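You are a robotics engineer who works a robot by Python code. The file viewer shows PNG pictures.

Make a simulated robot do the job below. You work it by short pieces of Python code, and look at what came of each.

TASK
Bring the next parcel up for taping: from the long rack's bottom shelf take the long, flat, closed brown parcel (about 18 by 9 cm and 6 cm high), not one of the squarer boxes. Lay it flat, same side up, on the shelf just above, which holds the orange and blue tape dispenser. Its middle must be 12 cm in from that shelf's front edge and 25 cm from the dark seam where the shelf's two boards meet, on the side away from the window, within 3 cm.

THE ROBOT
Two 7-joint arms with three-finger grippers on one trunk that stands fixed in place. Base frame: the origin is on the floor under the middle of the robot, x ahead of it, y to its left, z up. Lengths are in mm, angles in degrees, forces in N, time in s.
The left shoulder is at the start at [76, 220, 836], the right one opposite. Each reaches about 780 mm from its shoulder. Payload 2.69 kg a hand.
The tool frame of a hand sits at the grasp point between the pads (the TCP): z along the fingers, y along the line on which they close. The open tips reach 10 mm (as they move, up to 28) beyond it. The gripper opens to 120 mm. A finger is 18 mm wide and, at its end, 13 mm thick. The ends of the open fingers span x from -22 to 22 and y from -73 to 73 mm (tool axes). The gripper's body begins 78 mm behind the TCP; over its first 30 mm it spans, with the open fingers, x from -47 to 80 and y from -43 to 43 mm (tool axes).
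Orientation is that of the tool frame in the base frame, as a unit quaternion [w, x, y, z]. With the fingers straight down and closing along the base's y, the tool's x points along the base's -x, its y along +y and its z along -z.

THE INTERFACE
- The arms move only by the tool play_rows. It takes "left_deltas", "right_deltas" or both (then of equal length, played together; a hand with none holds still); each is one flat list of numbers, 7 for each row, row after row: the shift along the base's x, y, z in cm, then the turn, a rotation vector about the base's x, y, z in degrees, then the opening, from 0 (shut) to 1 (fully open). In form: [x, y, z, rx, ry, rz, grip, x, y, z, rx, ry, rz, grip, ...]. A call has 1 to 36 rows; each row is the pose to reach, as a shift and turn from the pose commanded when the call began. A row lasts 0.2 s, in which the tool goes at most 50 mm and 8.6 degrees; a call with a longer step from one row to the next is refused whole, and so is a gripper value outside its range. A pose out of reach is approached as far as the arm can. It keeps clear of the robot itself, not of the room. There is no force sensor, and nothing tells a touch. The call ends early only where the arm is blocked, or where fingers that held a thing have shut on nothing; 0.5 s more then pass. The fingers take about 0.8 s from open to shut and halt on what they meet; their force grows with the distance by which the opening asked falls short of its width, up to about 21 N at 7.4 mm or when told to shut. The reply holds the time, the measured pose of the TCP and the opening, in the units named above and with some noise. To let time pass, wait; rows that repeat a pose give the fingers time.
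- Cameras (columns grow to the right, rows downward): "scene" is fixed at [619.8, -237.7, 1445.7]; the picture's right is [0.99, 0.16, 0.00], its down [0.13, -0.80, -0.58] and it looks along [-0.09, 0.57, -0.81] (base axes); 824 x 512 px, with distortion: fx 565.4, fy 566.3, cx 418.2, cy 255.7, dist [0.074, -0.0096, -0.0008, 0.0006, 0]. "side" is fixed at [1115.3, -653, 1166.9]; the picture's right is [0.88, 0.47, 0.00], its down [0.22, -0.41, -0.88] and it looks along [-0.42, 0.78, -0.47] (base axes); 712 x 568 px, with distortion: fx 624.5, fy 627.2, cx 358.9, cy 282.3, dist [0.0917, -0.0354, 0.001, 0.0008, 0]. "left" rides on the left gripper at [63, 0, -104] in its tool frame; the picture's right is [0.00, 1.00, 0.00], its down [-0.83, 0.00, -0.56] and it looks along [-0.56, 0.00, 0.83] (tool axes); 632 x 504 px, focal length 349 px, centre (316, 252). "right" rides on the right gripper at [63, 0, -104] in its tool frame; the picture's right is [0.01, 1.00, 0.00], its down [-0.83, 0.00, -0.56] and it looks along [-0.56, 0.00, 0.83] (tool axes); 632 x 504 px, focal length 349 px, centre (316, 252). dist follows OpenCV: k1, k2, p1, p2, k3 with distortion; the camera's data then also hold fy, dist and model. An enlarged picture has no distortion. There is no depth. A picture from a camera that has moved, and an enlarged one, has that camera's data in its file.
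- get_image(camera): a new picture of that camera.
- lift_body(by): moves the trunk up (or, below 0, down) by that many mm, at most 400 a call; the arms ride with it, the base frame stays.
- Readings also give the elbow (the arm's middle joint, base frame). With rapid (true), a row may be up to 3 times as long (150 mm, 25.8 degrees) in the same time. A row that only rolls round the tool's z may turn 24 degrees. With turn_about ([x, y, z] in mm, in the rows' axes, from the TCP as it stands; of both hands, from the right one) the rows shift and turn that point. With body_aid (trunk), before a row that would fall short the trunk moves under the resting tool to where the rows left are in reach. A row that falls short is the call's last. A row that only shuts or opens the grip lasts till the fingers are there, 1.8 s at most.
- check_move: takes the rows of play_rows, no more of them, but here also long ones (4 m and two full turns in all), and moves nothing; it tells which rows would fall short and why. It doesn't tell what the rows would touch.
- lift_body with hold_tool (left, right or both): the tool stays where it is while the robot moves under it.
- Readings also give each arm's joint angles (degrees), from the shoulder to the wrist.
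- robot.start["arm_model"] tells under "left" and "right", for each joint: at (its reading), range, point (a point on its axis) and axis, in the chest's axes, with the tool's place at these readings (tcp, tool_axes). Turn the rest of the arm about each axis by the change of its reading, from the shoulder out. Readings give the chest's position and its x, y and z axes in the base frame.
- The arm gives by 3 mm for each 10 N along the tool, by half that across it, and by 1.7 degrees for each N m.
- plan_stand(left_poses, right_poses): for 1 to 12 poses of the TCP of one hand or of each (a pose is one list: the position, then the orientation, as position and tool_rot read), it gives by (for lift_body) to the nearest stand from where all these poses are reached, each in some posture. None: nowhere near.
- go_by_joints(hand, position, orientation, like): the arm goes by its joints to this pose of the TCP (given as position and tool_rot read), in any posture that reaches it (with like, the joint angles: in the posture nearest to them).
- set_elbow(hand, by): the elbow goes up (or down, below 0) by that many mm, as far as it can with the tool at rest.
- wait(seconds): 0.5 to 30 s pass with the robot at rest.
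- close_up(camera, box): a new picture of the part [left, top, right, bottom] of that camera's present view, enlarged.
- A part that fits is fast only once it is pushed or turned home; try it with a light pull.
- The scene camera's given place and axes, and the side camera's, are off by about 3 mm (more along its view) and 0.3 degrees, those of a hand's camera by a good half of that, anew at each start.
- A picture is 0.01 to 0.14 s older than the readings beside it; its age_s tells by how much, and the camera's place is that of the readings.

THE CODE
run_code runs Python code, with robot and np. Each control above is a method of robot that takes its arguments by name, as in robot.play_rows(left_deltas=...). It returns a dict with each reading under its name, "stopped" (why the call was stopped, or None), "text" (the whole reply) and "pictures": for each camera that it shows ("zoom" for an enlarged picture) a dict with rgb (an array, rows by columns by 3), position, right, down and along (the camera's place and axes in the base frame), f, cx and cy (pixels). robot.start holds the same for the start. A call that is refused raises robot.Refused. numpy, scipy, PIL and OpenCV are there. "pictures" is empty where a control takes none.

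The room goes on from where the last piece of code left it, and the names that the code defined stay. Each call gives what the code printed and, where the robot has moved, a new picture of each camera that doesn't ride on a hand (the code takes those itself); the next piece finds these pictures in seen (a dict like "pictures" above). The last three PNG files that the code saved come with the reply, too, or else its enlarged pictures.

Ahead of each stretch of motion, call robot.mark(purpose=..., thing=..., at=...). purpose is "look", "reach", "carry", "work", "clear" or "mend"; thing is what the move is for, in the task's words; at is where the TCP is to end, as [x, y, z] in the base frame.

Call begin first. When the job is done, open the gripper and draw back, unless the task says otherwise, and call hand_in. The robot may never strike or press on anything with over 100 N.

Request:
begin()

```text
The code runs in /workdir/runs/start0.
time_s: 0.0
left_position: [323.3, 459.9, 896.5]
left_tool_rot: [0.0, 0.0, 1.0, 0.001]
left_width: 119.8
left_joint angles: [169.6, -8.6, -97.5, 87.3, 47.2, -103.1, -86.9]
left_elbow: [287.4, 206.1, 1038.8]
right_position: [405.5, -0.7, 919.1]
right_tool_rot: [0.0, -0.001, 1.0, -0.001]
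right_width: 119.9
right_joint angles: [165.8, 5.7, 96.1, 66.8, 124.1, 112.3, -109.8]
right_elbow: [299.9, -223.1, 1021.9]
trunk travel left (down, up): [-204.0, 234.0]
chest position: [58.8, -0.6, 848.5]
chest axes: [[0.8012, 0.0003, -0.5984], [-0.0004, 1.0, 0.0], [0.5984, 0.0002, 0.8012]]
at 0 s; pictures: scene, side
```

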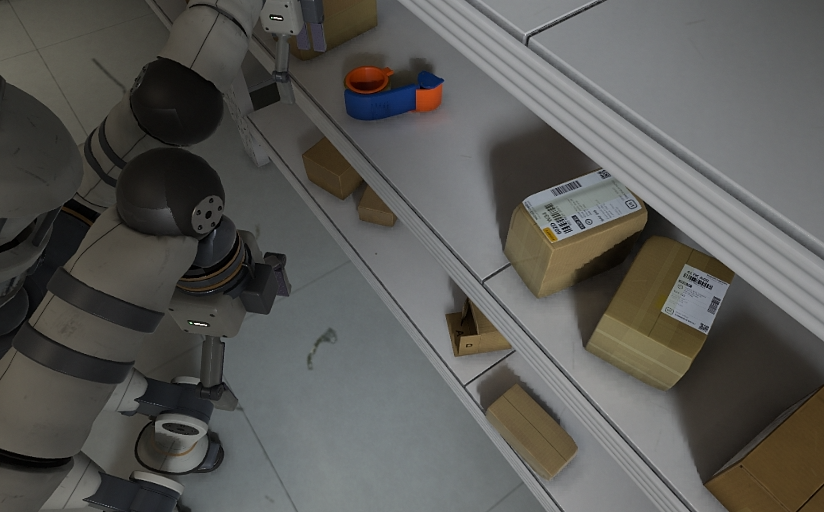

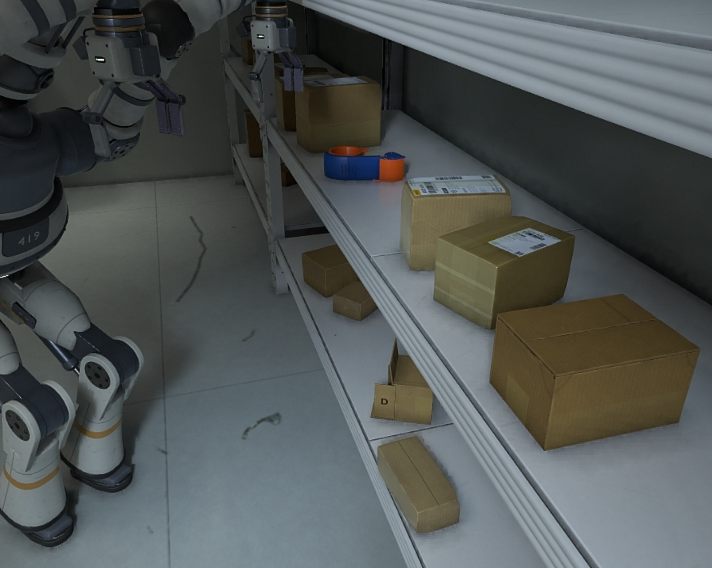

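```python
import json
s=robot.start
for k,v in s.items():
    if k not in('pictures','text'): print(k,v)
print(s['text'])
for c,p in s['pictures'].items():
    print(c,{k:v for k,v in p.items() if k!='rgb'})
from PIL import Image
for c in ['left','right']:
    r=robot.get_image(camera=c)
    p=r['pictures'][c]
    print(c,{k:v for k,v in p.items() if k!='rgb'})
    Image.fromarray(p['rgb']).save(c+'0.png')
    globals()['P'+c+'0']=p
```

```text
stopped None
time_s 0.0
left_position [323.3, 459.9, 896.5]
left_tool_rot [0.0, 0.0, 1.0, 0.001]
left_width 119.8
left_joint angles [169.6, -8.6, -97.5, 87.3, 47.2, -103.1, -86.9]
left_elbow [287.4, 206.1, 1038.8]
right_position [405.5, -0.7, 919.1]
right_tool_rot [0.0, -0.001, 1.0, -0.001]
right_width 119.9
right_joint angles [165.8, 5.7, 96.1, 66.8, 124.1, 112.3, -109.8]
right_elbow [299.9, -223.1, 1021.9]
trunk travel left (down, up) [-204.0, 234.0]
chest position [58.8, -0.6, 848.5]
chest axes [[0.8012, 0.0003, -0.5984], [-0.0004, 1.0, 0.0], [0.5984, 0.0002, 0.8012]]
arm_model {'left': {'at': [169.6, -8.58, -97.5, 87.34, 47.17, -103.12, -86.87], 'range': [[-66.0, 170.0], [-23.0, 147.0], [-147.0, 147.0], [2.0, 144.0], [-164.0, 164.0], [-115.0, 115.0], [-172.0, 172.0]], 'point': [[20.0, 154.2, 0.0], [20.0, 220.2, 0.0], [35.6, 207.2, 85.0], [69.1, 204.5, 288.0], [66.3, 282.7, 333.7], [49.2, 460.4, 372.8], [82.2, 460.4, 328.8]], 'axis': [[0.0, -1.0, 0.0], [-0.9836, 0.0, 0.1806], [-0.1786, 0.1491, -0.9726], [-0.9787, -0.1291, 0.1599], [0.0933, -0.9724, -0.214], [0.7996, -0.0549, 0.5981], [-0.599, -0.0003, 0.8008]], 'slides': [False, False, False, False, False, False, False], 'tcp': [181.3, 460.5, 196.3], 'tool_axes': [[-0.8008, 0.0003, -0.599], [0.0001, 1.0, 0.0004], [0.599, 0.0003, -0.8008]]}, 'right': {'at': [165.77, 5.69, 96.11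, 66.84, 124.06, 112.3, -109.79], 'range': [[-66.0, 170.0], [-23.0, 147.0], [-147.0, 147.0], [2.0, 144.0], [-164.0, 164.0], [-115.0, 115.0], [-172.0, 172.0]], 'point': [[20.0, -154.2, 0.0], [20.0, -220.2, 0.0], [41.4, -228.9, 84.3], [89.0, -221.1, 284.3], [98.3, -159.8, 350.3], [102.6, -0.6, 440.1], [135.5, -0.7, 396.1]], 'axis': [[0.0, -1.0, 0.0], [0.9693, 0.0, -0.2458], [0.2446, -0.0992, 0.9645], [-0.9664, -0.106, 0.2342], [0.0236, 0.8707, 0.4913], [-0.7533, 0.3386, -0.5638], [0.5991, -0.0002, -0.8007]], 'slides': [False, False, False, False, False, False, False], 'tcp': [234.6, -0.7, 263.7], 'tool_axes': [[-0.8007, 0.0, -0.5991], [0.0001, 1.0, -0.0001], [0.5991, -0.0002, -0.8007]]}}
time_s: 0.0
left_position: [323.3, 459.9, 896.5]
left_tool_rot: [0.0, 0.0, 1.0, 0.001]
left_width: 119.8
left_joint angles: [169.6, -8.6, -97.5, 87.3, 47.2, -103.1, -86.9]
left_elbow: [287.4, 206.1, 1038.8]
right_position: [405.5, -0.7, 919.1]
right_tool_rot: [0.0, -0.001, 1.0, -0.001]
right_width: 119.9
right_joint angles: [165.8, 5.7, 96.1, 66.8, 124.1, 112.3, -109.8]
right_elbow: [299.9, -223.1, 1021.9]
trunk travel left (down, up): [-204.0, 234.0]
chest position: [58.8, -0.6, 848.5]
chest axes: [[0.8012, 0.0003, -0.5984], [-0.0004, 1.0, 0.0], [0.5984, 0.0002, 0.8012]]
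scene {'position': array([ 619.8, -237.7, 1445.7]), 'right': array([0.9866, 0.1631, 0.    ]), 'down': array([ 0.1327, -0.803 , -0.581 ]), 'along': array([-0.0947,  0.5732, -0.8139]), 'f': 565.4, 'cx': 418.2, 'cy': 255.7, 'fy': 566.3, 'dist': array([ 0.074 , -0.0096, -0.0008,  0.0006,  0.    ]), 'model': 'radial', 'age_s': 0.105}
right {'position': array([ 3.4320e+02, -2.0000e-01,  1.0244e+03]), 'right': array([-4.6e-03,  1.0e+00,  7.0e-04]), 'down': array([0.8302, 0.0034, 0.5575]), 'along': array([ 0.5575,  0.0032, -0.8302]), 'f': 349.2, 'cx': 316.0, 'cy': 252.0, 'age_s': 0.029}
left {'position': array([ 261.5,  460.7, 1000.2]), 'right': array([4.7e-03, 1.0e+00, 4.0e-04]), 'down': array([ 0.8306, -0.0041,  0.5568]), 'along': array([ 0.5568, -0.0024, -0.8307]), 'f': 349.2, 'cx': 316.0, 'cy': 252.0, 'age_s': 0.027}
side {'position': array([1115.3, -653. , 1166.9]), 'right': array([0.881 , 0.4731, 0.    ]), 'down': array([ 0.221 , -0.4115, -0.8842]), 'along': array([-0.4183,  0.779 , -0.467 ]), 'f': 624.5, 'cx': 358.9, 'cy': 282.3, 'fy': 627.2, 'dist': array([ 0.0917, -0.0354,  0.001 ,  0.0008,  0.    ]), 'model': 'radial', 'age_s': 0.123}
left {'position': array([ 261.5,  460.7, 1000.2]), 'right': array([4.7e-03, 1.0e+00, 4.0e-04]), 'down': array([ 0.8306, -0.0041,  0.5568]), 'along': array([ 0.5568, -0.0024, -0.8307]), 'f': 349.2, 'cx': 316.0, 'cy': 252.0, 'age_s': 0.027}
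right {'position': array([ 3.4320e+02, -2.0000e-01,  1.0244e+03]), 'right': array([-4.6e-03,  1.0e+00,  7.0e-04]), 'down': array([0.8302, 0.0034, 0.5575]), 'along': array([ 0.5575,  0.0032, -0.8302]), 'f': 349.2, 'cx': 316.0, 'cy': 252.0, 'age_s': 0.029}
at 0 s; pictures: left0.png, right0.png
```

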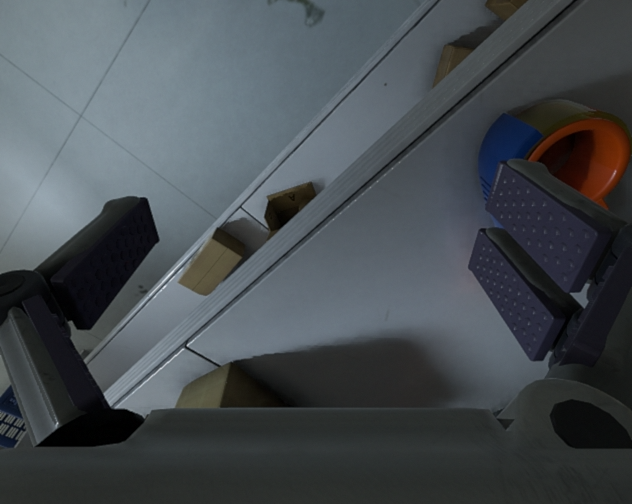

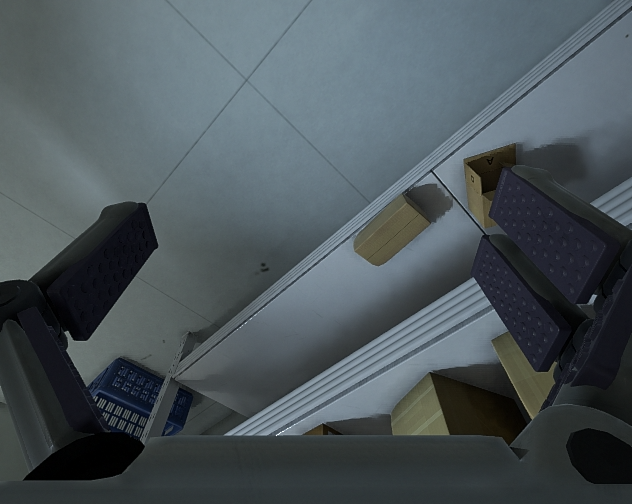

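```python
import cv2
def ray(p,u,v):
    fx=p['f'];fy=p.get('fy',fx)
    if p.get('dist') is not None:
        K=np.array([[fx,0,p['cx']],[0,fy,p['cy']],[0,0,1.]])
        x,y=cv2.undistortPoints(np.array([[[u,v]]],float),K,np.array(p['dist'],float))[0,0]
    else:
        x=(u-p['cx'])/fx;y=(v-p['cy'])/fy
    d=np.array(p['right'])*x+np.array(p['down'])*y+np.array(p['along'])
    return np.array(p['position'],float),d/np.linalg.norm(d)
def onz(p,u,v,z):
    o,d=ray(p,u,v);return o+d*(z-o[2])/d[2]
def tri(*obs):
    A=np.zeros((3,3));b=np.zeros(3);R=[]
    for p,u,v in obs:
        o,d=ray(p,u,v);M=np.eye(3)-np.outer(d,d);A+=M;b+=M@o;R.append((o,M))
    X=np.linalg.solve(A,b)
    return X,[round(float(np.linalg.norm(M@(X-o))),1) for o,M in R]
def proj(p,X):
    X=np.atleast_2d(np.array(X,float))-p['position']
    z=X@p['along'];x=X@p['right']/z;y=X@p['down']/z
    if p.get('dist') is not None:
        k1,k2,p1,p2,k3=p['dist'];r2=x*x+y*y;k=1+k1*r2+k2*r2**2+k3*r2**3
        x,y=x*k+2*p1*x*y+p2*(r2+2*x*x),y*k+p1*(r2+2*y*y)+2*p2*x*y
    return np.c_[p['cx']+p['f']*x,p['cy']+p.get('fy',p['f'])*y]
def zoom(c,box,name):
    r=robot.close_up(camera=c,box=box);p=r['pictures']['zoom']
    Image.fromarray(p['rgb']).save(name+'.png');print(name,p['rgb'].shape,{k:v for k,v in p.items() if k!='rgb'});return p
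np.set_printoptions(precision=1,suppress=True)
Z1=zoom('scene',[440,340,620,500],'z1')
Z2=zoom('side',[340,400,500,550],'z2')
Z3=zoom('right',[335,150,475,280],'z3')
```

```text
z1 (511, 824, 3) {'position': array([ 619.8, -237.7, 1445.7]), 'right': array([1. , 0.2, 0. ]), 'down': array([ 0.1, -0.8, -0.6]), 'along': array([-0.1,  0.6, -0.8]), 'f': 1832.7, 'cx': 53.6, 'cy': -270.1, 'age_s': 0.105}
z2 (571, 712, 3) {'position': array([1115.3, -653. , 1166.9]), 'right': array([0.9, 0.5, 0. ]), 'down': array([ 0.2, -0.4, -0.9]), 'along': array([-0.4,  0.8, -0.5]), 'f': 2440.8, 'cx': 119.4, 'cy': -454.2, 'age_s': 0.123}
z3 (504, 632, 3) {'position': array([ 343.2,   -0.2, 1024.4]), 'right': array([-0.,  1.,  0.]), 'down': array([0.8, 0. , 0.6]), 'along': array([ 0.6,  0. , -0.8]), 'f': 1353.9, 'cx': -29.0, 'cy': 395.4, 'age_s': 0.029}
at 0 s; pictures: z1.png, z2.png, z3.png
```

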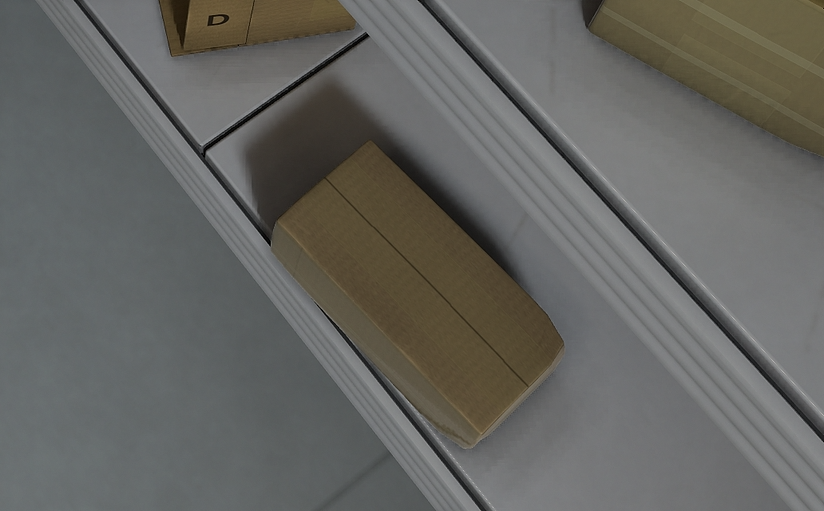

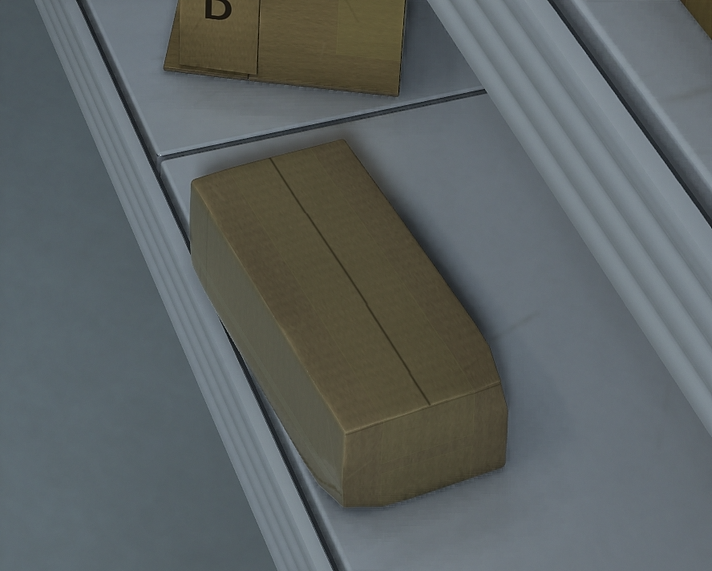

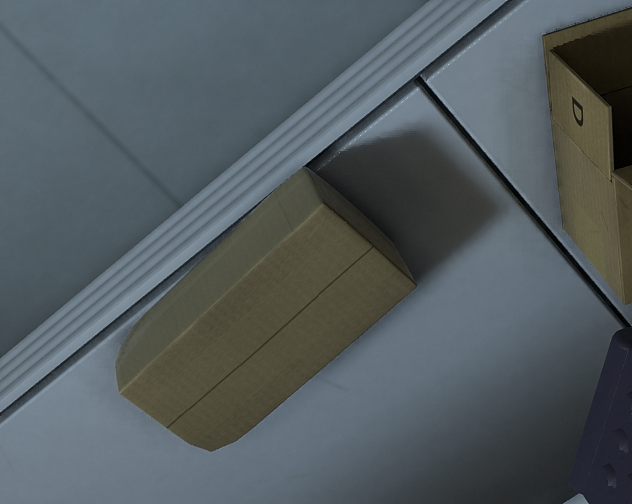

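```python
pts={'A':[(Z1,277,222),(Z2,194,182),(Z3,324,204)],
'B':[(Z1,371,141),(Z2,345,140),(Z3,416,286)],
'C':[(Z1,564,348),(Z2,499,382),(Z3,212,450)],
'D':[(Z1,480,435),(Z2,345,433),(Z3,120,392)],
's1':[(Z1,326,179),(Z2,270,157),(Z3,373,246)],
's2':[(Z1,528,387),(Z2,430,404),(Z3,167,428)],
'seam0':[(Z1,203,152),(Z2,160,159),(Z3,419,78)],
'Ab':[(Z1,271,246),(Z2,191,258),(Z3,306,167)]}
T={}
for k,o in pts.items():
    T[k],e=tri(*o);print(k,T[k],e)
Z4=zoom('scene',[430,220,570,330],'z4')
Z5=zoom('side',[320,210,460,320],'z5')
Z6=zoom('left',[130,300,270,410],'z6')
```

```text
A [695.  211.5 290.5] [2.4, 1.6, 2.5]
B [751.1 277.1 290.6] [1.8, 1.4, 1.9]
C [879.8 163.1 286. ] [2.2, 1.4, 3.2]
D [829.5  98.4 290.3] [2.6, 2.2, 3.2]
s1 [722.9 245.1 292.1] [1.3, 1.5, 1.8]
s2 [857.5 131.5 291.4] [2.6, 2.1, 2.9]
seam0 [641.6 276.3 230.2] [1.3, 0.5, 1.0]
Ab [695.  212.5 238.1] [2.7, 2.7, 2.3]
z4 (511, 824, 3) {'position': array([ 619.8, -237.7, 1445.7]), 'right': array([1. , 0.2, 0. ]), 'down': array([ 0.1, -0.8, -0.6]), 'along': array([-0.1,  0.6, -0.8]), 'f': 2632.7, 'cx': 33.0, 'cy': 165.8, 'age_s': 0.105}
z5 (571, 712, 3) {'position': array([1115.3, -653. , 1166.9]), 'right': array([0.9, 0.5, 0. ]), 'down': array([ 0.2, -0.4, -0.9]), 'along': array([-0.4,  0.8, -0.5]), 'f': 3182.8, 'cx': 198.0, 'cy': 372.9, 'age_s': 0.123}
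z6 (504, 632, 3) {'position': array([ 261.5,  460.7, 1000.2]), 'right': array([0., 1., 0.]), 'down': array([ 0.8, -0. ,  0.6]), 'along': array([ 0.6, -0. , -0.8]), 'f': 1576.5, 'cx': 839.7, 'cy': -213.0, 'age_s': 0.027}
at 0 s; pictures: z4.png, z5.png, z6.png
```

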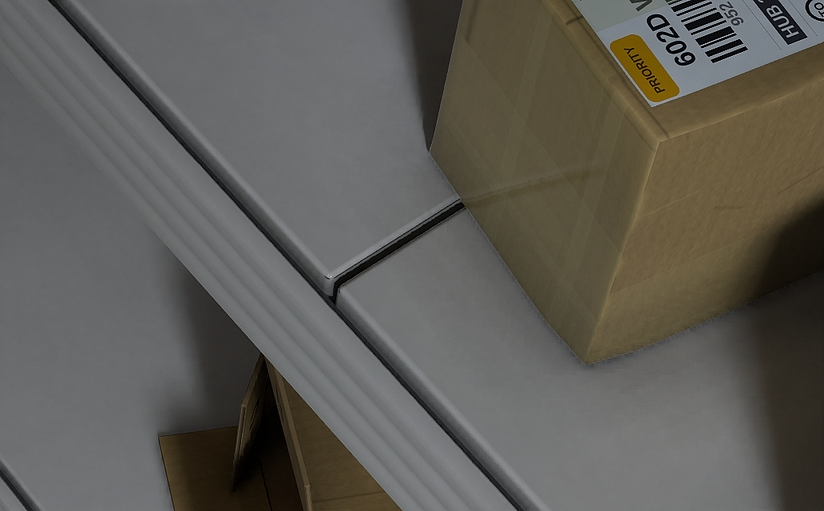

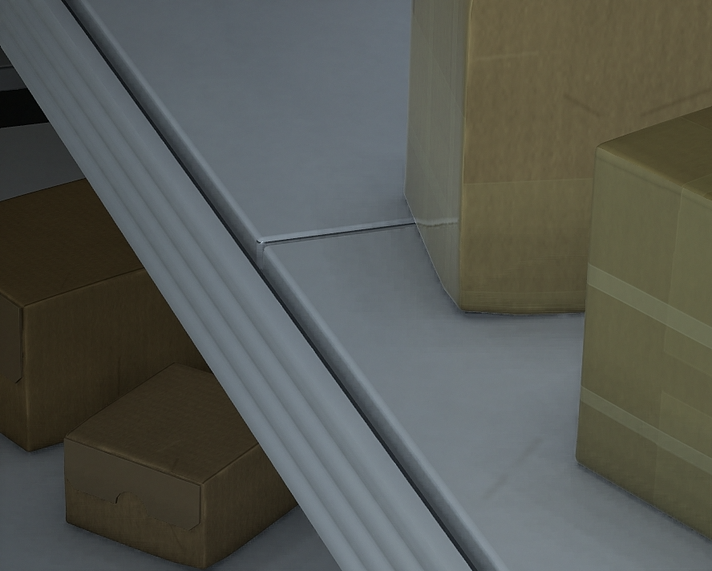

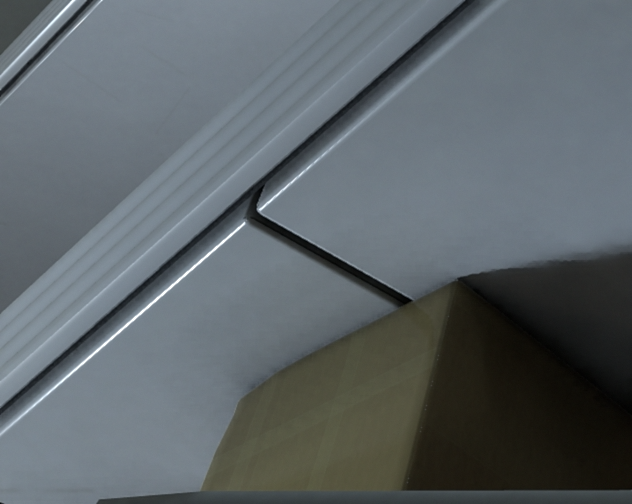

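```python
S=robot.start['pictures']['scene'];D=robot.start['pictures']['side'];R0=Pright0;L0=Pleft0
for k,o in {'seamU':[(Z4,333,283),(Z5,262,243),(Z6,254,215)],'seamU2':[(Z4,462,204),(Z5,415,223),(Z6,409,302)],'boxfl':[(Z4,429,151),(Z5,405,201),(Z6,459,279)],
 'boxfr':[(Z4,588,364),(Z5,459,313),(Z6,240,401)]}.items():
    T[k],e=tri(*o);print(k,T[k],e)
def plane(p,a,b):
    o,d1=ray(p,*a);o,d2=ray(p,*b);n=np.cross(d1,d2);n/=np.linalg.norm(n);return n,n@o
def line(*obs):
    N=[];c=[]
    for p,a,b in obs:
        n,k=plane(p,a,b);N.append(n);c.append(k)
    N=np.array(N);u,s,vt=np.linalg.svd(N);d=vt[-1]
    X=np.linalg.lstsq(np.r_[N,[d]],np.r_[c,d@T['seam0']],rcond=None)[0]
    return X,d,s
np.set_printoptions(precision=3)
# dark groove of the upper shelf
print(line((Z4,(52,0),(520,510)),(Z5,(64,0),(477,570)),(Z6,(468,0),(0,414))))
# groove of the lower shelf
print(line((Z1,(82,0),(488,510)),(Z2,(79,0),(336,570)),(Z3,(513,0),(0,418))))
z=T['seamU'][2]
for p,a,b in [(S,(296,83),(683,500)),(D,(280,133),(590,567)),(L0,(580,3),(112,408))]:
    A=onz(p,*a,z-8);B=onz(p,*b,z-8);print(A,B,np.degrees(np.arctan2(*(A-B)[[1,0]])))
Z7=zoom('scene',[380,0,680,200],'z7')
Z8=zoom('scene',[230,0,500,190],'z8')
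Z9=zoom('side',[210,0,480,215],'z9')
```

```text
seamU [641.9 277.5 668.7] [0.6, 0.3, 0.4]
seamU2 [684.  318.8 668.7] [0.7, 0.5, 0.4]
boxfl [671.1 337.8 669.1] [1.3, 1.4, 0.8]
boxfr [730.6 255.3 672.1] [0.6, 0.8, 0.2]
(array([642.541, 271.399, 663.034]), array([ 0.71 , -0.704, -0.01 ]), array([1.727, 0.132, 0.005]))
(array([639.203, 274.273, 233.187]), array([ 0.69 , -0.722,  0.058]), array([1.727, 0.131, 0.002]))
[194.549 721.964 660.675] [924.583  -7.735 660.675] 135.01313181146944
[-26.873 952.099 660.675] [1113.139 -199.76   660.675] 134.70382912851792
[252.672 669.969 660.675] [801.011 117.541 660.675] 134.78710089124465
z7 (511, 824, 3) {'position': array([ 619.8, -237.7, 1445.7]), 'right': array([0.987, 0.163, 0.   ]), 'down': array([ 0.133, -0.803, -0.581]), 'along': array([-0.095,  0.573, -0.814]), 'f': 1468.3, 'cx': 127.0, 'cy': 652.8, 'age_s': 0.105}
z8 (511, 824, 3) {'position': array([ 619.8, -237.7, 1445.7]), 'right': array([0.987, 0.163, 0.   ]), 'down': array([ 0.133, -0.803, -0.581]), 'along': array([-0.095,  0.573, -0.814]), 'f': 1550.7, 'cx': 556.0, 'cy': 689.2, 'age_s': 0.105}
z9 (571, 712, 3) {'position': array([1115.3, -653. , 1166.9]), 'right': array([0.881, 0.473, 0.   ]), 'down': array([ 0.221, -0.411, -0.884]), 'along': array([-0.418,  0.779, -0.467]), 'f': 1655.0, 'cx': 392.5, 'cy': 740.6, 'age_s': 0.123}
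at 0 s; pictures: z7.png, z8.png, z9.png
```

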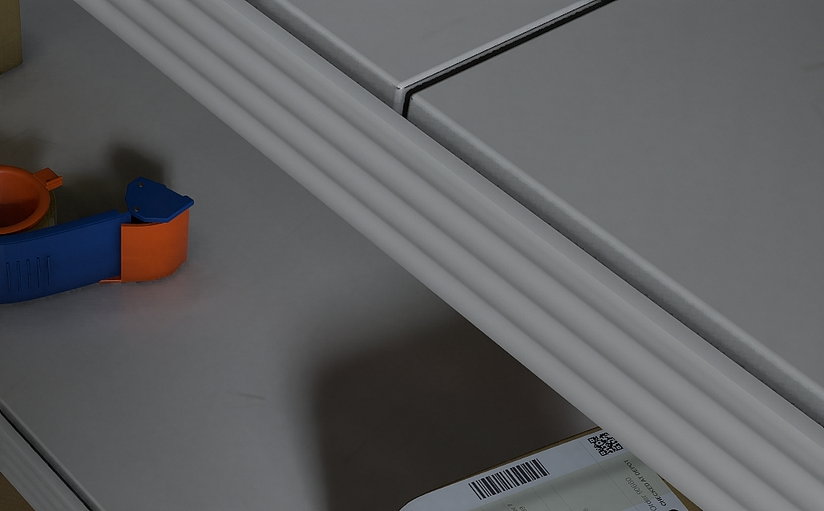

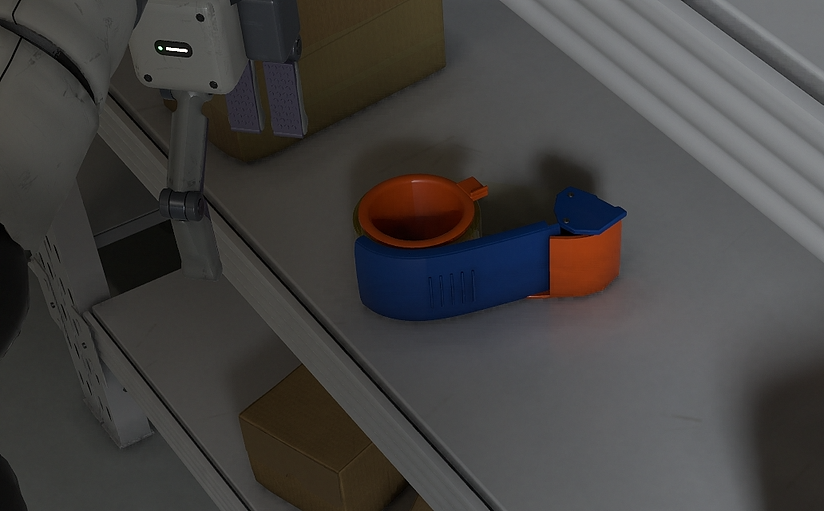

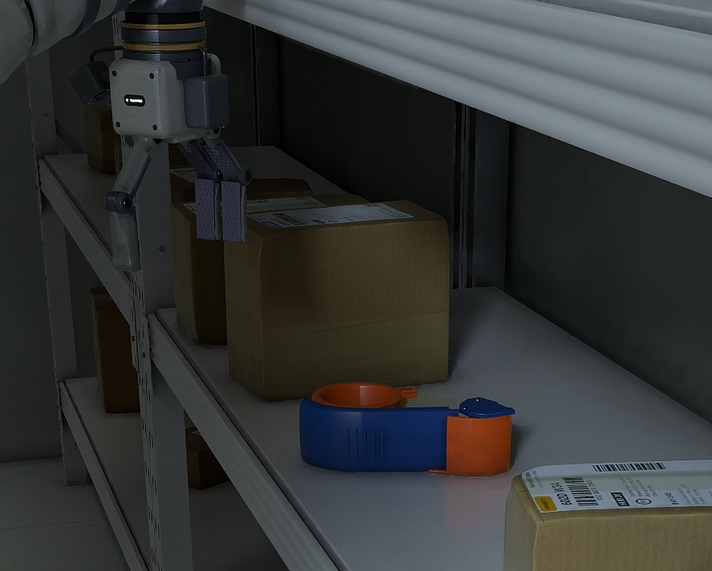

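```python
np.set_printoptions(precision=1)
O=np.array([641.9,277.5,0]);a=np.radians(134.9);U=np.array([np.cos(a),np.sin(a),0]);N=np.array([np.sin(a),-np.cos(a),0]);ZZ=np.array([0,0,1.])
def rk(X): X=np.array(X,float)-O; return np.stack([X@U,X@N,X[...,2]],-1)
def wd(u,n,z): return O+u*U+n*N+z*ZZ
def onn(p,u,v,n):
    o,d=ray(p,u,v);t=(n-(o-O)@N)/(d@N);return rk(o+t*d)
for k in T: print(k,rk(T[k]))
print('top seam',onn(Z7,405,92,0))
print('cams',[rk(p['position']) for p in (S,D,R0,L0)])
for nm,p,uv in [('top beam low edge scene',Z7,(400,268)),('top beam low edge side',Z9,(600,153)),('mid low scene',Z4,(260,355)),('mid low side',Z5,(260,450)),('mid low left',Z6,(170,160)),('mid low right',R0,(350,355)),('bot low scene',Z1,(270,295)),('bot low side',Z2,(190,345)),('bot low right',Z3,(185,205))]:
    print(nm,[ (n,round(onn(p,*uv,n)[2])) for n in (-5,-10,-15,-20,-25)])
for nm,p,uv in [('disp',Z8,(410,320)),('disp',Z8,(362,303)),('disp',Z8,(590,296)),('disp',Z8,(620,270)),('disp',Z9,(340,471)),('disp',Z9,(500,474))]:
    print(nm,rk(onz(p,*uv,669)))
print('open box',rk(onz(Z1,171,56,232)),rk(onz(Z2,164,70,232)),rk(onz(Z2,399,95,232)))
print('shoulders',rk([76,220,836]),rk([76,-220,836]),'hands',rk(s['left_position']),rk(s['right_position']))
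print('target',wd(250,110,700))
Za=zoom('scene',[480,150,760,400],'za')
Zb=zoom('side',[380,150,600,340],'zb')
Zc=zoom('side',[0,0,300,300],'zc')
```

```text
A [-84.2  -8.9 290.5]
B [-77.3  77.1 290.6]
C [-249.    87.8  286. ]
D [-259.3    6.4  290.3]
s1 [-80.1  34.5 292.1]
s2 [-255.6   49.7  291.4]
seam0 [ -0.6  -1.1 230.2]
Ab [-83.5  -8.3 238.1]
seamU [ -0.    0.  668.7]
seamU2 [ -0.4  59.  668.7]
boxfl [ 22.1  63.3 669.1]
boxfr [-78.4  47.2 672.1]
top seam [  -1.8    0.  1111.7]
cams [array([-349.3, -379.3, 1445.7]), array([-993.3, -321.5, 1166.9]), array([  14.1, -407.6, 1024.4]), array([ 398.3, -140.1, 1000.2])]
top beam low edge scene [(-5, 1042), (-10, 1047), (-15, 1052), (-20, 1058), (-25, 1063)]
top beam low edge side [(-5, 1052), (-10, 1054), (-15, 1056), (-20, 1057), (-25, 1059)]
mid low scene [(-5, 589), (-10, 600), (-15, 612), (-20, 623), (-25, 634)]
mid low side [(-5, 592), (-10, 601), (-15, 610), (-20, 619), (-25, 629)]
mid low left [(-5, 589), (-10, 605), (-15, 620), (-20, 635), (-25, 650)]
mid low right [(-5, 605), (-10, 611), (-15, 616), (-20, 621), (-25, 626)]
bot low scene [(-5, 154), (-10, 172), (-15, 189), (-20, 206), (-25, 223)]
bot low side [(-5, 159), (-10, 174), (-15, 190), (-20, 206), (-25, 222)]
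bot low right [(-5, 164), (-10, 175), (-15, 186), (-20, 196), (-25, 207)]
disp [438.5  50.  669. ]
disp [475.3  30.9 669. ]
disp [382.5 174.5 669. ]
disp [393.2 210.7 669. ]
disp [439.   56.2 669. ]
disp [388.2 196.1 669. ]
open box [ 71.1  25.  232. ] [ 68.   23.4 232. ] [  8.4 146.3 232. ]
shoulders [ 358.7 -441.4  836. ] [  47.1 -752.   836. ] hands [354.1 -96.9 896.5] [ -30.2 -363.8  919.1]
target [543.3 532.2 700. ]
za (511, 824, 3) {'position': array([ 619.8, -237.7, 1445.7]), 'right': array([1. , 0.2, 0. ]), 'down': array([ 0.1, -0.8, -0.6]), 'along': array([-0.1,  0.6, -0.8]), 'f': 1162.8, 'cx': 6.0, 'cy': 216.1, 'age_s': 0.105}
zb (571, 712, 3) {'position': array([1115.3, -653. , 1166.9]), 'right': array([0.9, 0.5, 0. ]), 'down': array([ 0.2, -0.4, -0.9]), 'along': array([-0.4,  0.8, -0.5]), 'f': 1889.5, 'cx': -35.6, 'cy': 397.1, 'age_s': 0.123}
zc (571, 712, 3) {'position': array([1115.3, -653. , 1166.9]), 'right': array([0.9, 0.5, 0. ]), 'down': array([ 0.2, -0.4, -0.9]), 'along': array([-0.4,  0.8, -0.5]), 'f': 1211.5, 'cx': 684.8, 'cy': 536.7, 'age_s': 0.123}
at 0 s; pictures: za.png, zb.png, zc.png
```

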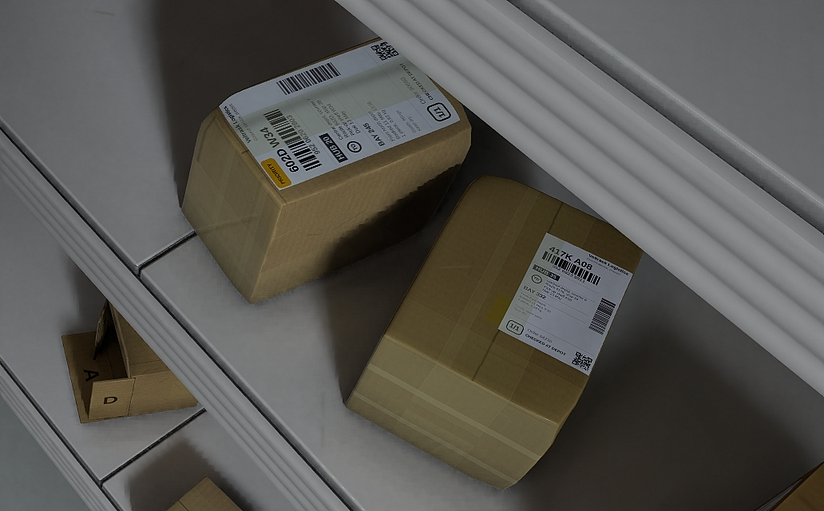

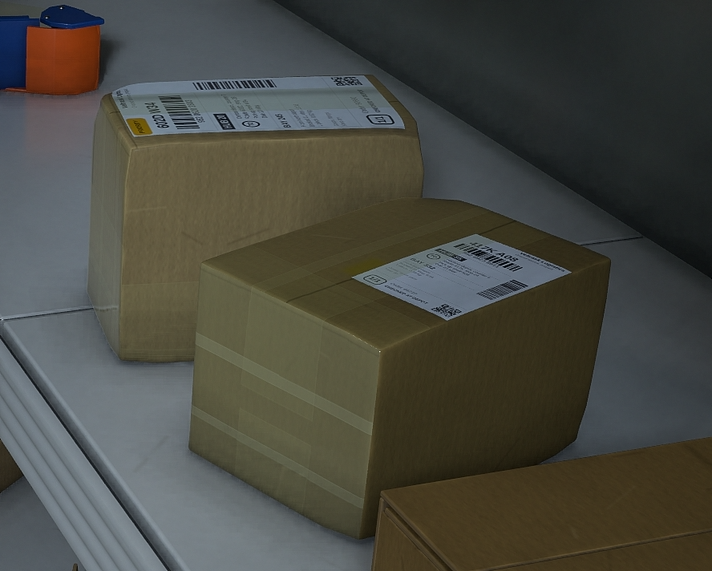

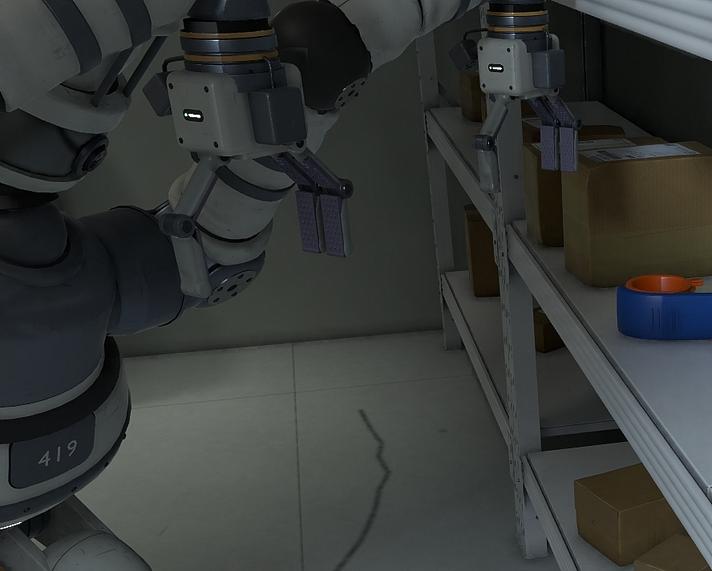

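```python
from scipy.spatial.transform import Rotation as Rot, Slerp
def q2R(q): return Rot.from_quat([q[1],q[2],q[3],q[0]]).as_matrix()
def R2q(R): q=Rot.from_matrix(R).as_quat();return [float(q[3]),float(q[0]),float(q[1]),float(q[2])]
PC=(T['s1']+T['s2'])/2;LA=T['s2']-T['s1'];LA[2]=0;LA/=np.linalg.norm(LA)
yaw0=np.degrees(np.arctan2(LA[1],LA[0]));print(PC,yaw0)
def toolR(yaw,tilt,roll=0):
    # yaw: heading of the fingers' lean ; tilt from vertical
    R=np.diag([-1.,1,-1])
    return (Rot.from_euler('z',yaw,degrees=True)*Rot.from_euler('x',roll,degrees=True)*Rot.from_euler('y',-tilt,degrees=True)).as_matrix()@R
print(toolR(0,30))
G=np.array([PC[0],PC[1],265])
for tilt in (0,15,30,45,60):
    for h in ('left','right'):
        try:
            r=robot.plan_stand(**{h+'_poses':[list(map(float,G))+R2q(toolR(yaw0,tilt))]});print(tilt,h,r['text'])
        except robot.Refused as e: print(e)
for tilt in (0,30,45):
  for yaw in (-45,0,45):
    r=robot.plan_stand(left_poses=[list(map(float,wd(250,110,702)))+R2q(toolR(yaw,tilt))]);print(tilt,yaw,r['text'])
```

```text
[790.2 188.3 291.8] -40.16083572618789
[[-0.9  0.   0.5]
 [ 0.   1.   0. ]
 [-0.5  0.  -0.9]]
0 left by: None
0 right by: None
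15 left by: None
15 right by: None
30 left by: None
30 right by: None
45 left by: None
45 right by: None
60 left by: None
60 right by: None
0 -45 by: None
0 0 by: None
0 45 by: None
30 -45 by: None
30 0 by: 0.0
30 45 by: 0.0
45 -45 by: None
45 0 by: 0.0
45 45 by: 0.0
at 0 s; pictures: scene, side
```

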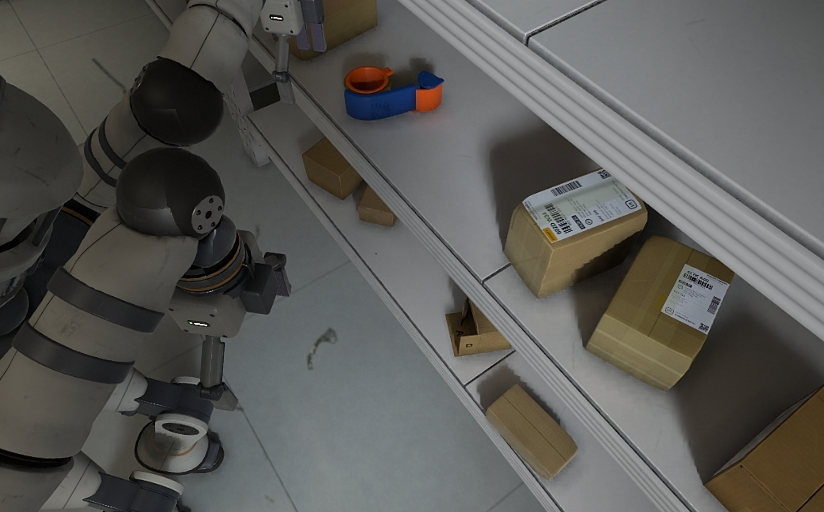

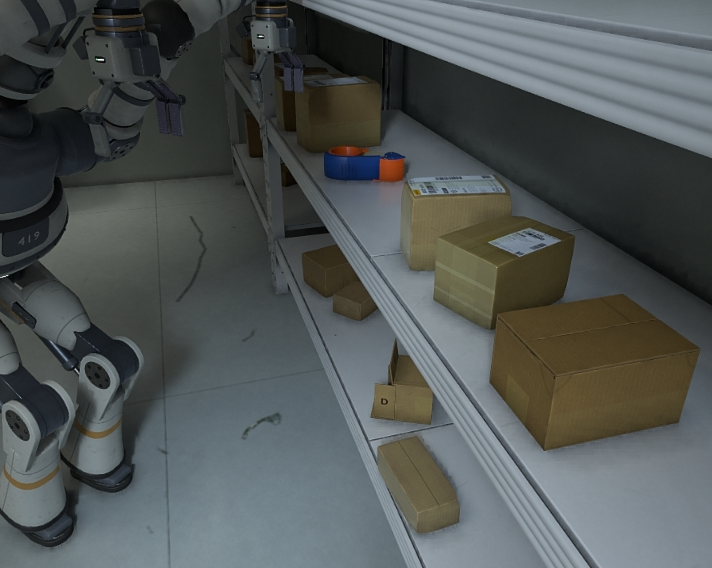

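```python
import time
def ps(P,R,h='left'):
    r=robot.plan_stand(**{h+'_poses':[list(map(float,P))+R2q(R)]});return r['by']
t=time.time()
for off in (0,30,60):
  for roll in (0,15,30):
    print(off,roll,[(tilt,ps(G-LA*off+[0,0,5],toolR(yaw0,tilt,roll))) for tilt in (20,35,50,65)],round(time.time()-t))
print(toolR(yaw0,30,15))
```

```text
0 0 [(20, None), (35, None), (50, None), (65, None)] 0
0 15 [(20, None), (35, None), (50, None), (65, None)] 1
0 30 [(20, None), (35, None), (50, None), (65, None)] 1
30 0 [(20, None), (35, None), (50, None), (65, None)] 2
30 15 [(20, None), (35, None), (50, None), (65, None)] 2
30 30 [(20, None), (35, -200.0), (50, -200.0), (65, None)] 3
60 0 [(20, None), (35, None), (50, None), (65, None)] 3
60 15 [(20, None), (35, -200.0), (50, -200.0), (65, None)] 3
60 30 [(20, -200.0), (35, -200.0), (50, -200.0), (65, -200.0)] 4
[[-0.6  0.6  0.5]
 [ 0.7  0.7 -0.2]
 [-0.5  0.3 -0.8]]
at 0 s; pictures: scene, side
```

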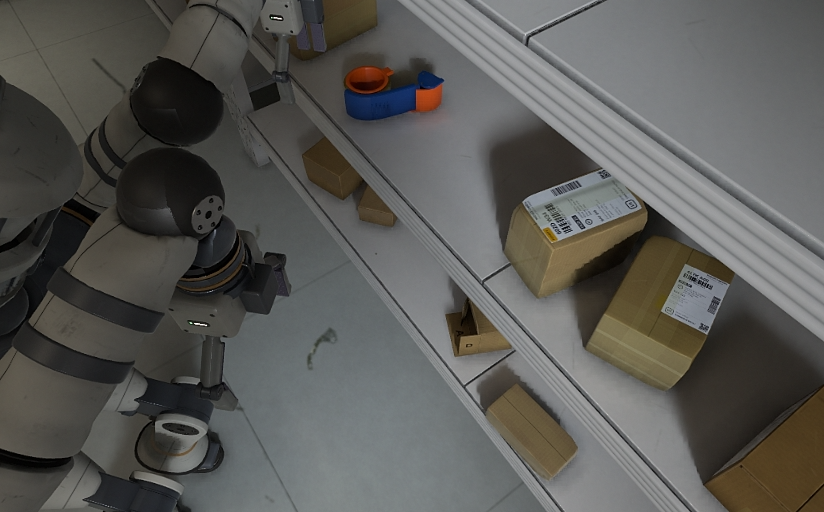

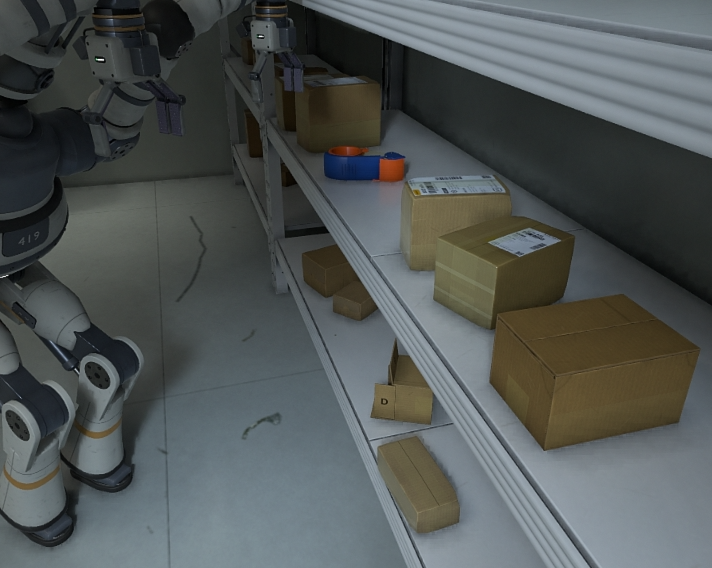

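```python
def Rdir(d):
    d=d/np.linalg.norm(d);yaw=np.degrees(np.arctan2(d[1],d[0]));tilt=np.degrees(np.arccos(-d[2]));return toolR(yaw,tilt)
c0=np.array([120,220,630.]);B=[]
for yaw in (-40,0,40,80):
  for tilt in (25,45,65,80):
    R=toolR(yaw,tilt);d=R[:,2];lo,hi=680,900
    if ps(c0+d*lo,R) is None: print('none',yaw,tilt);continue
    for i in range(8):
        m=(lo+hi)/2
        if ps(c0+d*m,R) is None: hi=m
        else: lo=m
    by=ps(c0+d*lo,R);print(yaw,tilt,round(lo),by)
    if by<=-200:B.append(c0+d*lo)
from scipy.optimize import least_squares
B=np.array(B);f=least_squares(lambda x:np.linalg.norm(B-x[:3],axis=1)-x[3],[*c0,780]);print(f.x,f.fun)
```

```text
-40 25 754 -200.0
-40 45 756 -200.0
-40 65 759 -200.0
-40 80 761 -200.0
0 25 755 -200.0
0 45 758 -200.0
0 65 762 -200.0
0 80 763 -200.0
40 25 754 -200.0
40 45 756 -200.0
40 65 760 -200.0
40 80 762 -200.0
80 25 751 -200.0
80 45 753 -200.0
80 65 755 -200.0
80 80 756 -200.0
[129.8 220.5 634.3 754.5] [ 0.3 -0.  -0.1 -0.   0.1 -0.1  0.1 -0.   0.  -0.5  0.2  0.2 -0.2  0.1
  0.2 -0.2]
at 0 s; pictures: scene, side
```

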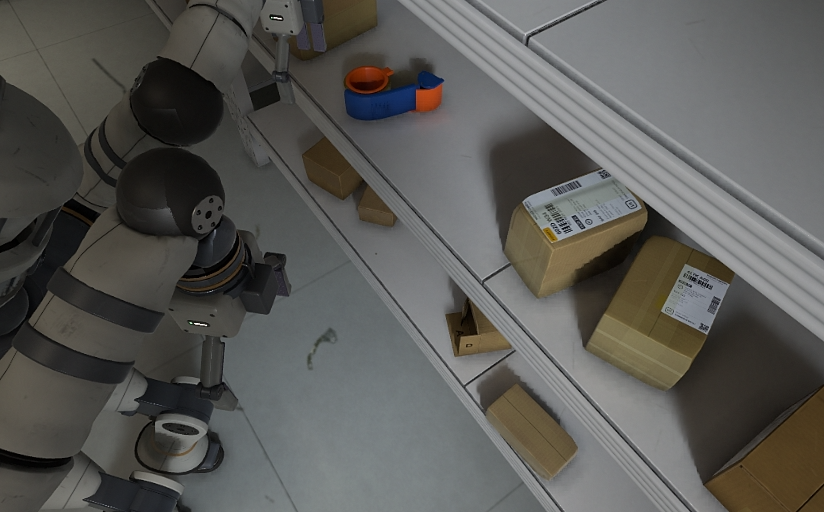

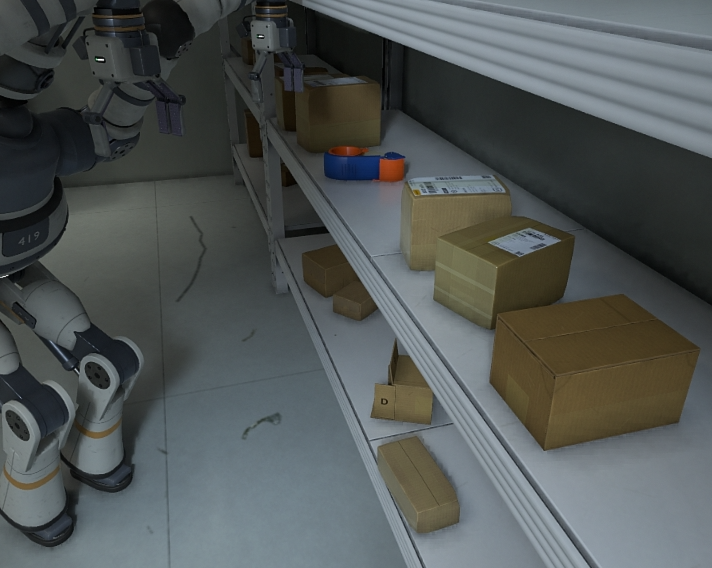

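```python
P0=np.array(s['left_position']);R0L=q2R(s['left_tool_rot'])
def row(P,R,g,P0,R0): return list(map(float,(np.array(P)-P0)/10))+list(map(float,Rot.from_matrix(R@R0.T).as_rotvec(degrees=True)))+[float(g)]
ch=np.array(s['chest position']);CA=np.array(s['chest axes']).T
sh=ch+CA@np.array([20,220.2,0]);print(sh)
R=toolR(0,60);d=R[:,2]
for r_ in (740,750,760,765,770,775,780,790):
    r=robot.check_move(left_deltas=row(sh+d*r_,R,1,P0,R0L));print(r_,ps(sh+d*r_,R),r['text'])
print({k:v for k,v in r.items()})
for off in (0,20,40,60):
    r=robot.check_move(left_deltas=row(G-LA*off+[0,0,5],toolR(yaw0,50),1,P0,R0L));print(off,r['text'])
```

```text
[ 74.7 219.6 836.5]
740 -100.0 left hand would fall short: row 1 (row 1: the arm would meet the robot's body; short by 65.0 mm and 7.0 degrees; another posture of the arm reaches the last pose; with body_aid the robot looks for a place from which the rows are in reach)
750 -200.0 left hand would fall short: row 1 (row 1: the arm would meet the robot's body; short by 63.0 mm and 6.0 degrees; another posture of the arm reaches the last pose; with body_aid the robot looks for a place from which the rows are in reach)
760 -200.0 left hand would fall short: row 1 (row 1: the arm would meet the robot's body; short by 59.0 mm and 6.0 degrees; another posture of the arm reaches the last pose; with body_aid the robot looks for a place from which the rows are in reach)
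765 -200.0 left hand would fall short: row 1 (row 1: the arm would meet the robot's body; short by 57.0 mm and 5.0 degrees; another posture of the arm reaches the last pose; with body_aid the robot looks for a place from which the rows are in reach)
770 -200.0 left hand would fall short: row 1 (row 1: the arm would meet the robot's body; short by 56.0 mm and 5.0 degrees; another posture of the arm reaches the last pose; with body_aid the robot looks for a place from which the rows are in reach)
775 -200.0 left hand would fall short: row 1 (row 1: joint 2, 5 at its end (1 is at the shoulder); short by 44.0 mm and 5.0 degrees; another posture of the arm reaches the last pose; with body_aid the robot looks for a place from which the rows are in reach)
780 -200.0 left hand would fall short: row 1 (row 1: joint 2, 5 at its end (1 is at the shoulder); short by 44.0 mm and 4.0 degrees; another posture of the arm reaches the last pose; with body_aid the robot looks for a place from which the rows are in reach)
790 -200.0 left hand would fall short: row 1 (row 1: joint 5 at its end (1 is at the shoulder); short by 40.0 mm and 4.0 degrees; the last pose is in reach with the trunk moved by -100.0 mm; with body_aid the robot looks for a place from which the rows are in reach)
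{'stopped': None, 'text': 'left hand would fall short: row 1 (row 1: joint 5 at its end (1 is at the shoulder); short by 40.0 mm and 4.0 degrees; the last pose is in reach with the trunk moved by -100.0 mm; with body_aid the robot looks for a place from which the rows are in reach)', 'left hand would fall short': 'row 1 (row 1: joint 5 at its end (1 is at the shoulder); short by 40.0 mm and 4.0 degrees; the last pose is in reach with the trunk moved by -100.0 mm; with body_aid the robot looks for a place from which the rows are in reach)', 'pictures': {}}
0 left hand would fall short: row 1 (row 1: the arm is stretched; short by 190.0 mm and 14.0 degrees; no clear posture reaches the last pose from here; with body_aid the robot looks for a place from which the rows are in reach)
20 left hand would fall short: row 1 (row 1: the arm is stretched; short by 177.0 mm and 14.0 degrees; no clear posture reaches the last pose from here; with body_aid the robot looks for a place from which the rows are in reach)
40 left hand would fall short: row 1 (row 1: the arm is stretched; short by 164.0 mm and 13.0 degrees; the last pose is in reach with the trunk moved by -200.0 mm; with body_aid the robot looks for a place from which the rows are in reach)
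60 left hand would fall short: row 1 (row 1: the arm is stretched; short by 152.0 mm and 12.0 degrees; the last pose is in reach with the trunk moved by -200.0 mm; with body_aid the robot looks for a place from which the rows are in reach)
at 0 s; pictures: scene, side
```

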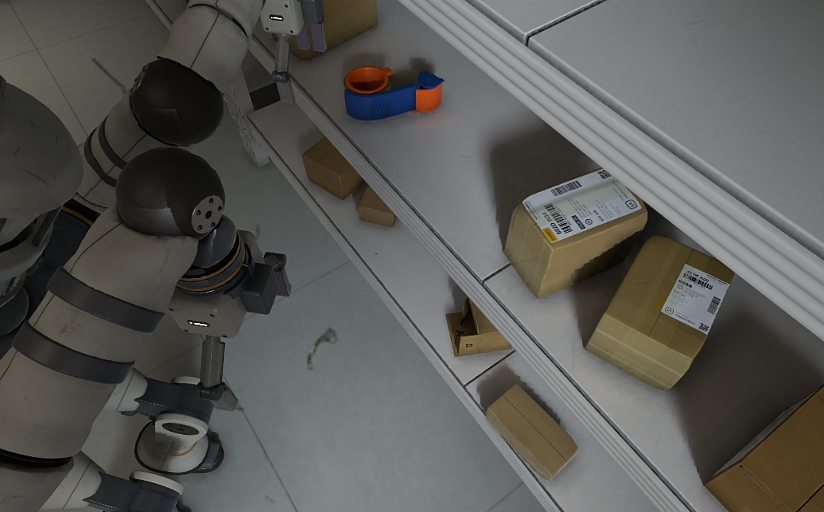

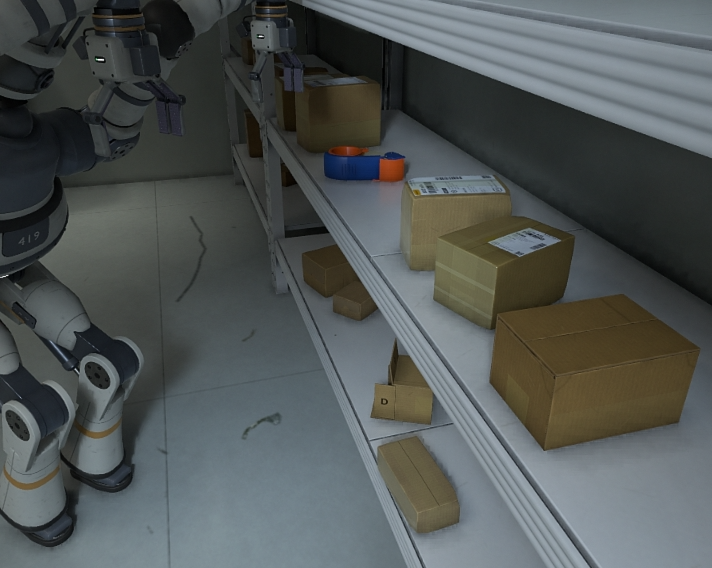

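```python
AM=s['arm_model']
def fk(q,h='left'):
    m=AM[h];R=np.eye(3);t=np.zeros(3);pts=[];axs=[]
    for i in range(7):
        p=np.array(m['point'][i]);a=np.array(m['axis'][i]);a=a/np.linalg.norm(a)
        pts.append(R@p+t);axs.append(R@a)
        Ri=Rot.from_rotvec(a*np.radians(q[i]-m['at'][i])).as_matrix()
        t=t+R@(p-Ri@p);R=R@Ri
    return R@np.array(m['tcp'])+t,R@np.array(m['tool_axes']).T,np.array(pts),np.array(axs)
def fkw(q,ch,CA,h='left'):
    p,R,pts,ax=fk(q,h);return ch+CA@p,CA@R,ch+pts@CA.T,ax@CA.T
q0=np.array(s['left_joint angles'])
print(fkw(q0,ch,CA))
print('zero',fk(np.zeros(7)))
for e in (2,10,15,20,25,30,40):
    p=fk([0,0,0,e,0,0,0])[2];print(e,np.linalg.norm(p[5]-p[1]))
Zd=zoom('scene',[420,280,540,375],'zd')
Ze=zoom('side',[340,325,470,435],'ze')
Zf=zoom('left',[240,160,340,245],'zf')
```

```text
(array([321.6, 460. , 897.5]), array([[-1.,  0.,  0.],
       [ 0.,  1.,  0.],
       [-0.,  0., -1.]]), array([[  74.8,  153.6,  836.5],
       [  74.7,  219.6,  836.5],
       [ 138.1,  206.6,  895.3],
       [ 286.4,  203.9, 1037.9],
       [ 311.6,  282. , 1076.2],
       [ 321.3,  459.7, 1117.9],
       [ 321.4,  459.8, 1062.9]]), array([[ 0. , -1. ,  0. ],
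       [-0.7, -0. ,  0.7],
       [-0.7,  0.1, -0.7],
       [-0.7, -0.1,  0.7],
       [-0.1, -1. , -0.2],
       [ 1. , -0.1,  0. ],
       [-0. , -0. ,  1. ]]))
zero (array([  20.1,  220.3, -780.5]), array([[-1., -0.,  0.],
       [-0.,  1.,  0.],
       [-0.,  0., -1.]]), array([[  20. ,  154.2,    0. ],
       [  20. ,  220.2,    0. ],
       [  20. ,  220.2,  -87.4],
       [  -8.3,  220.3, -291.2],
       [  20. ,  220.2, -377.3],
       [  20.1,  220.3, -560. ],
       [  20.1,  220.3, -615. ]]), array([[ 0., -1.,  0.],
       [ 1.,  0., -0.],
       [ 0., -0.,  1.],
       [ 0.,  1.,  0.],
       [ 0., -0.,  1.],
       [ 0., -1., -0.],
       [-0., -0.,  1.]]))
2 560.9405218531181
10 562.8433582950311
15 562.64236252522
20 561.3720224096402
25 559.0347675405184
30 555.635068313376
40 545.6763704214267
zd (511, 824, 3) {'position': array([ 619.8, -237.7, 1445.7]), 'right': array([1. , 0.2, 0. ]), 'down': array([ 0.1, -0.8, -0.6]), 'along': array([-0.1,  0.6, -0.8]), 'f': 3056.1, 'cx': 79.3, 'cy': -131.0, 'age_s': 0.105}
ze (571, 712, 3) {'position': array([1115.3, -653. , 1166.9]), 'right': array([0.9, 0.5, 0. ]), 'down': array([ 0.2, -0.4, -0.9]), 'along': array([-0.4,  0.8, -0.5]), 'f': 3275.2, 'cx': 115.3, 'cy': -222.0, 'age_s': 0.123}
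zf (504, 632, 3) {'position': array([ 261.5,  460.7, 1000.2]), 'right': array([0., 1., 0.]), 'down': array([ 0.8, -0. ,  0.6]), 'along': array([ 0.6, -0. , -0.8]), 'f': 2070.7, 'cx': 470.2, 'cy': 545.5, 'age_s': 0.027}
at 0 s; pictures: zd.png, ze.png, zf.png
```

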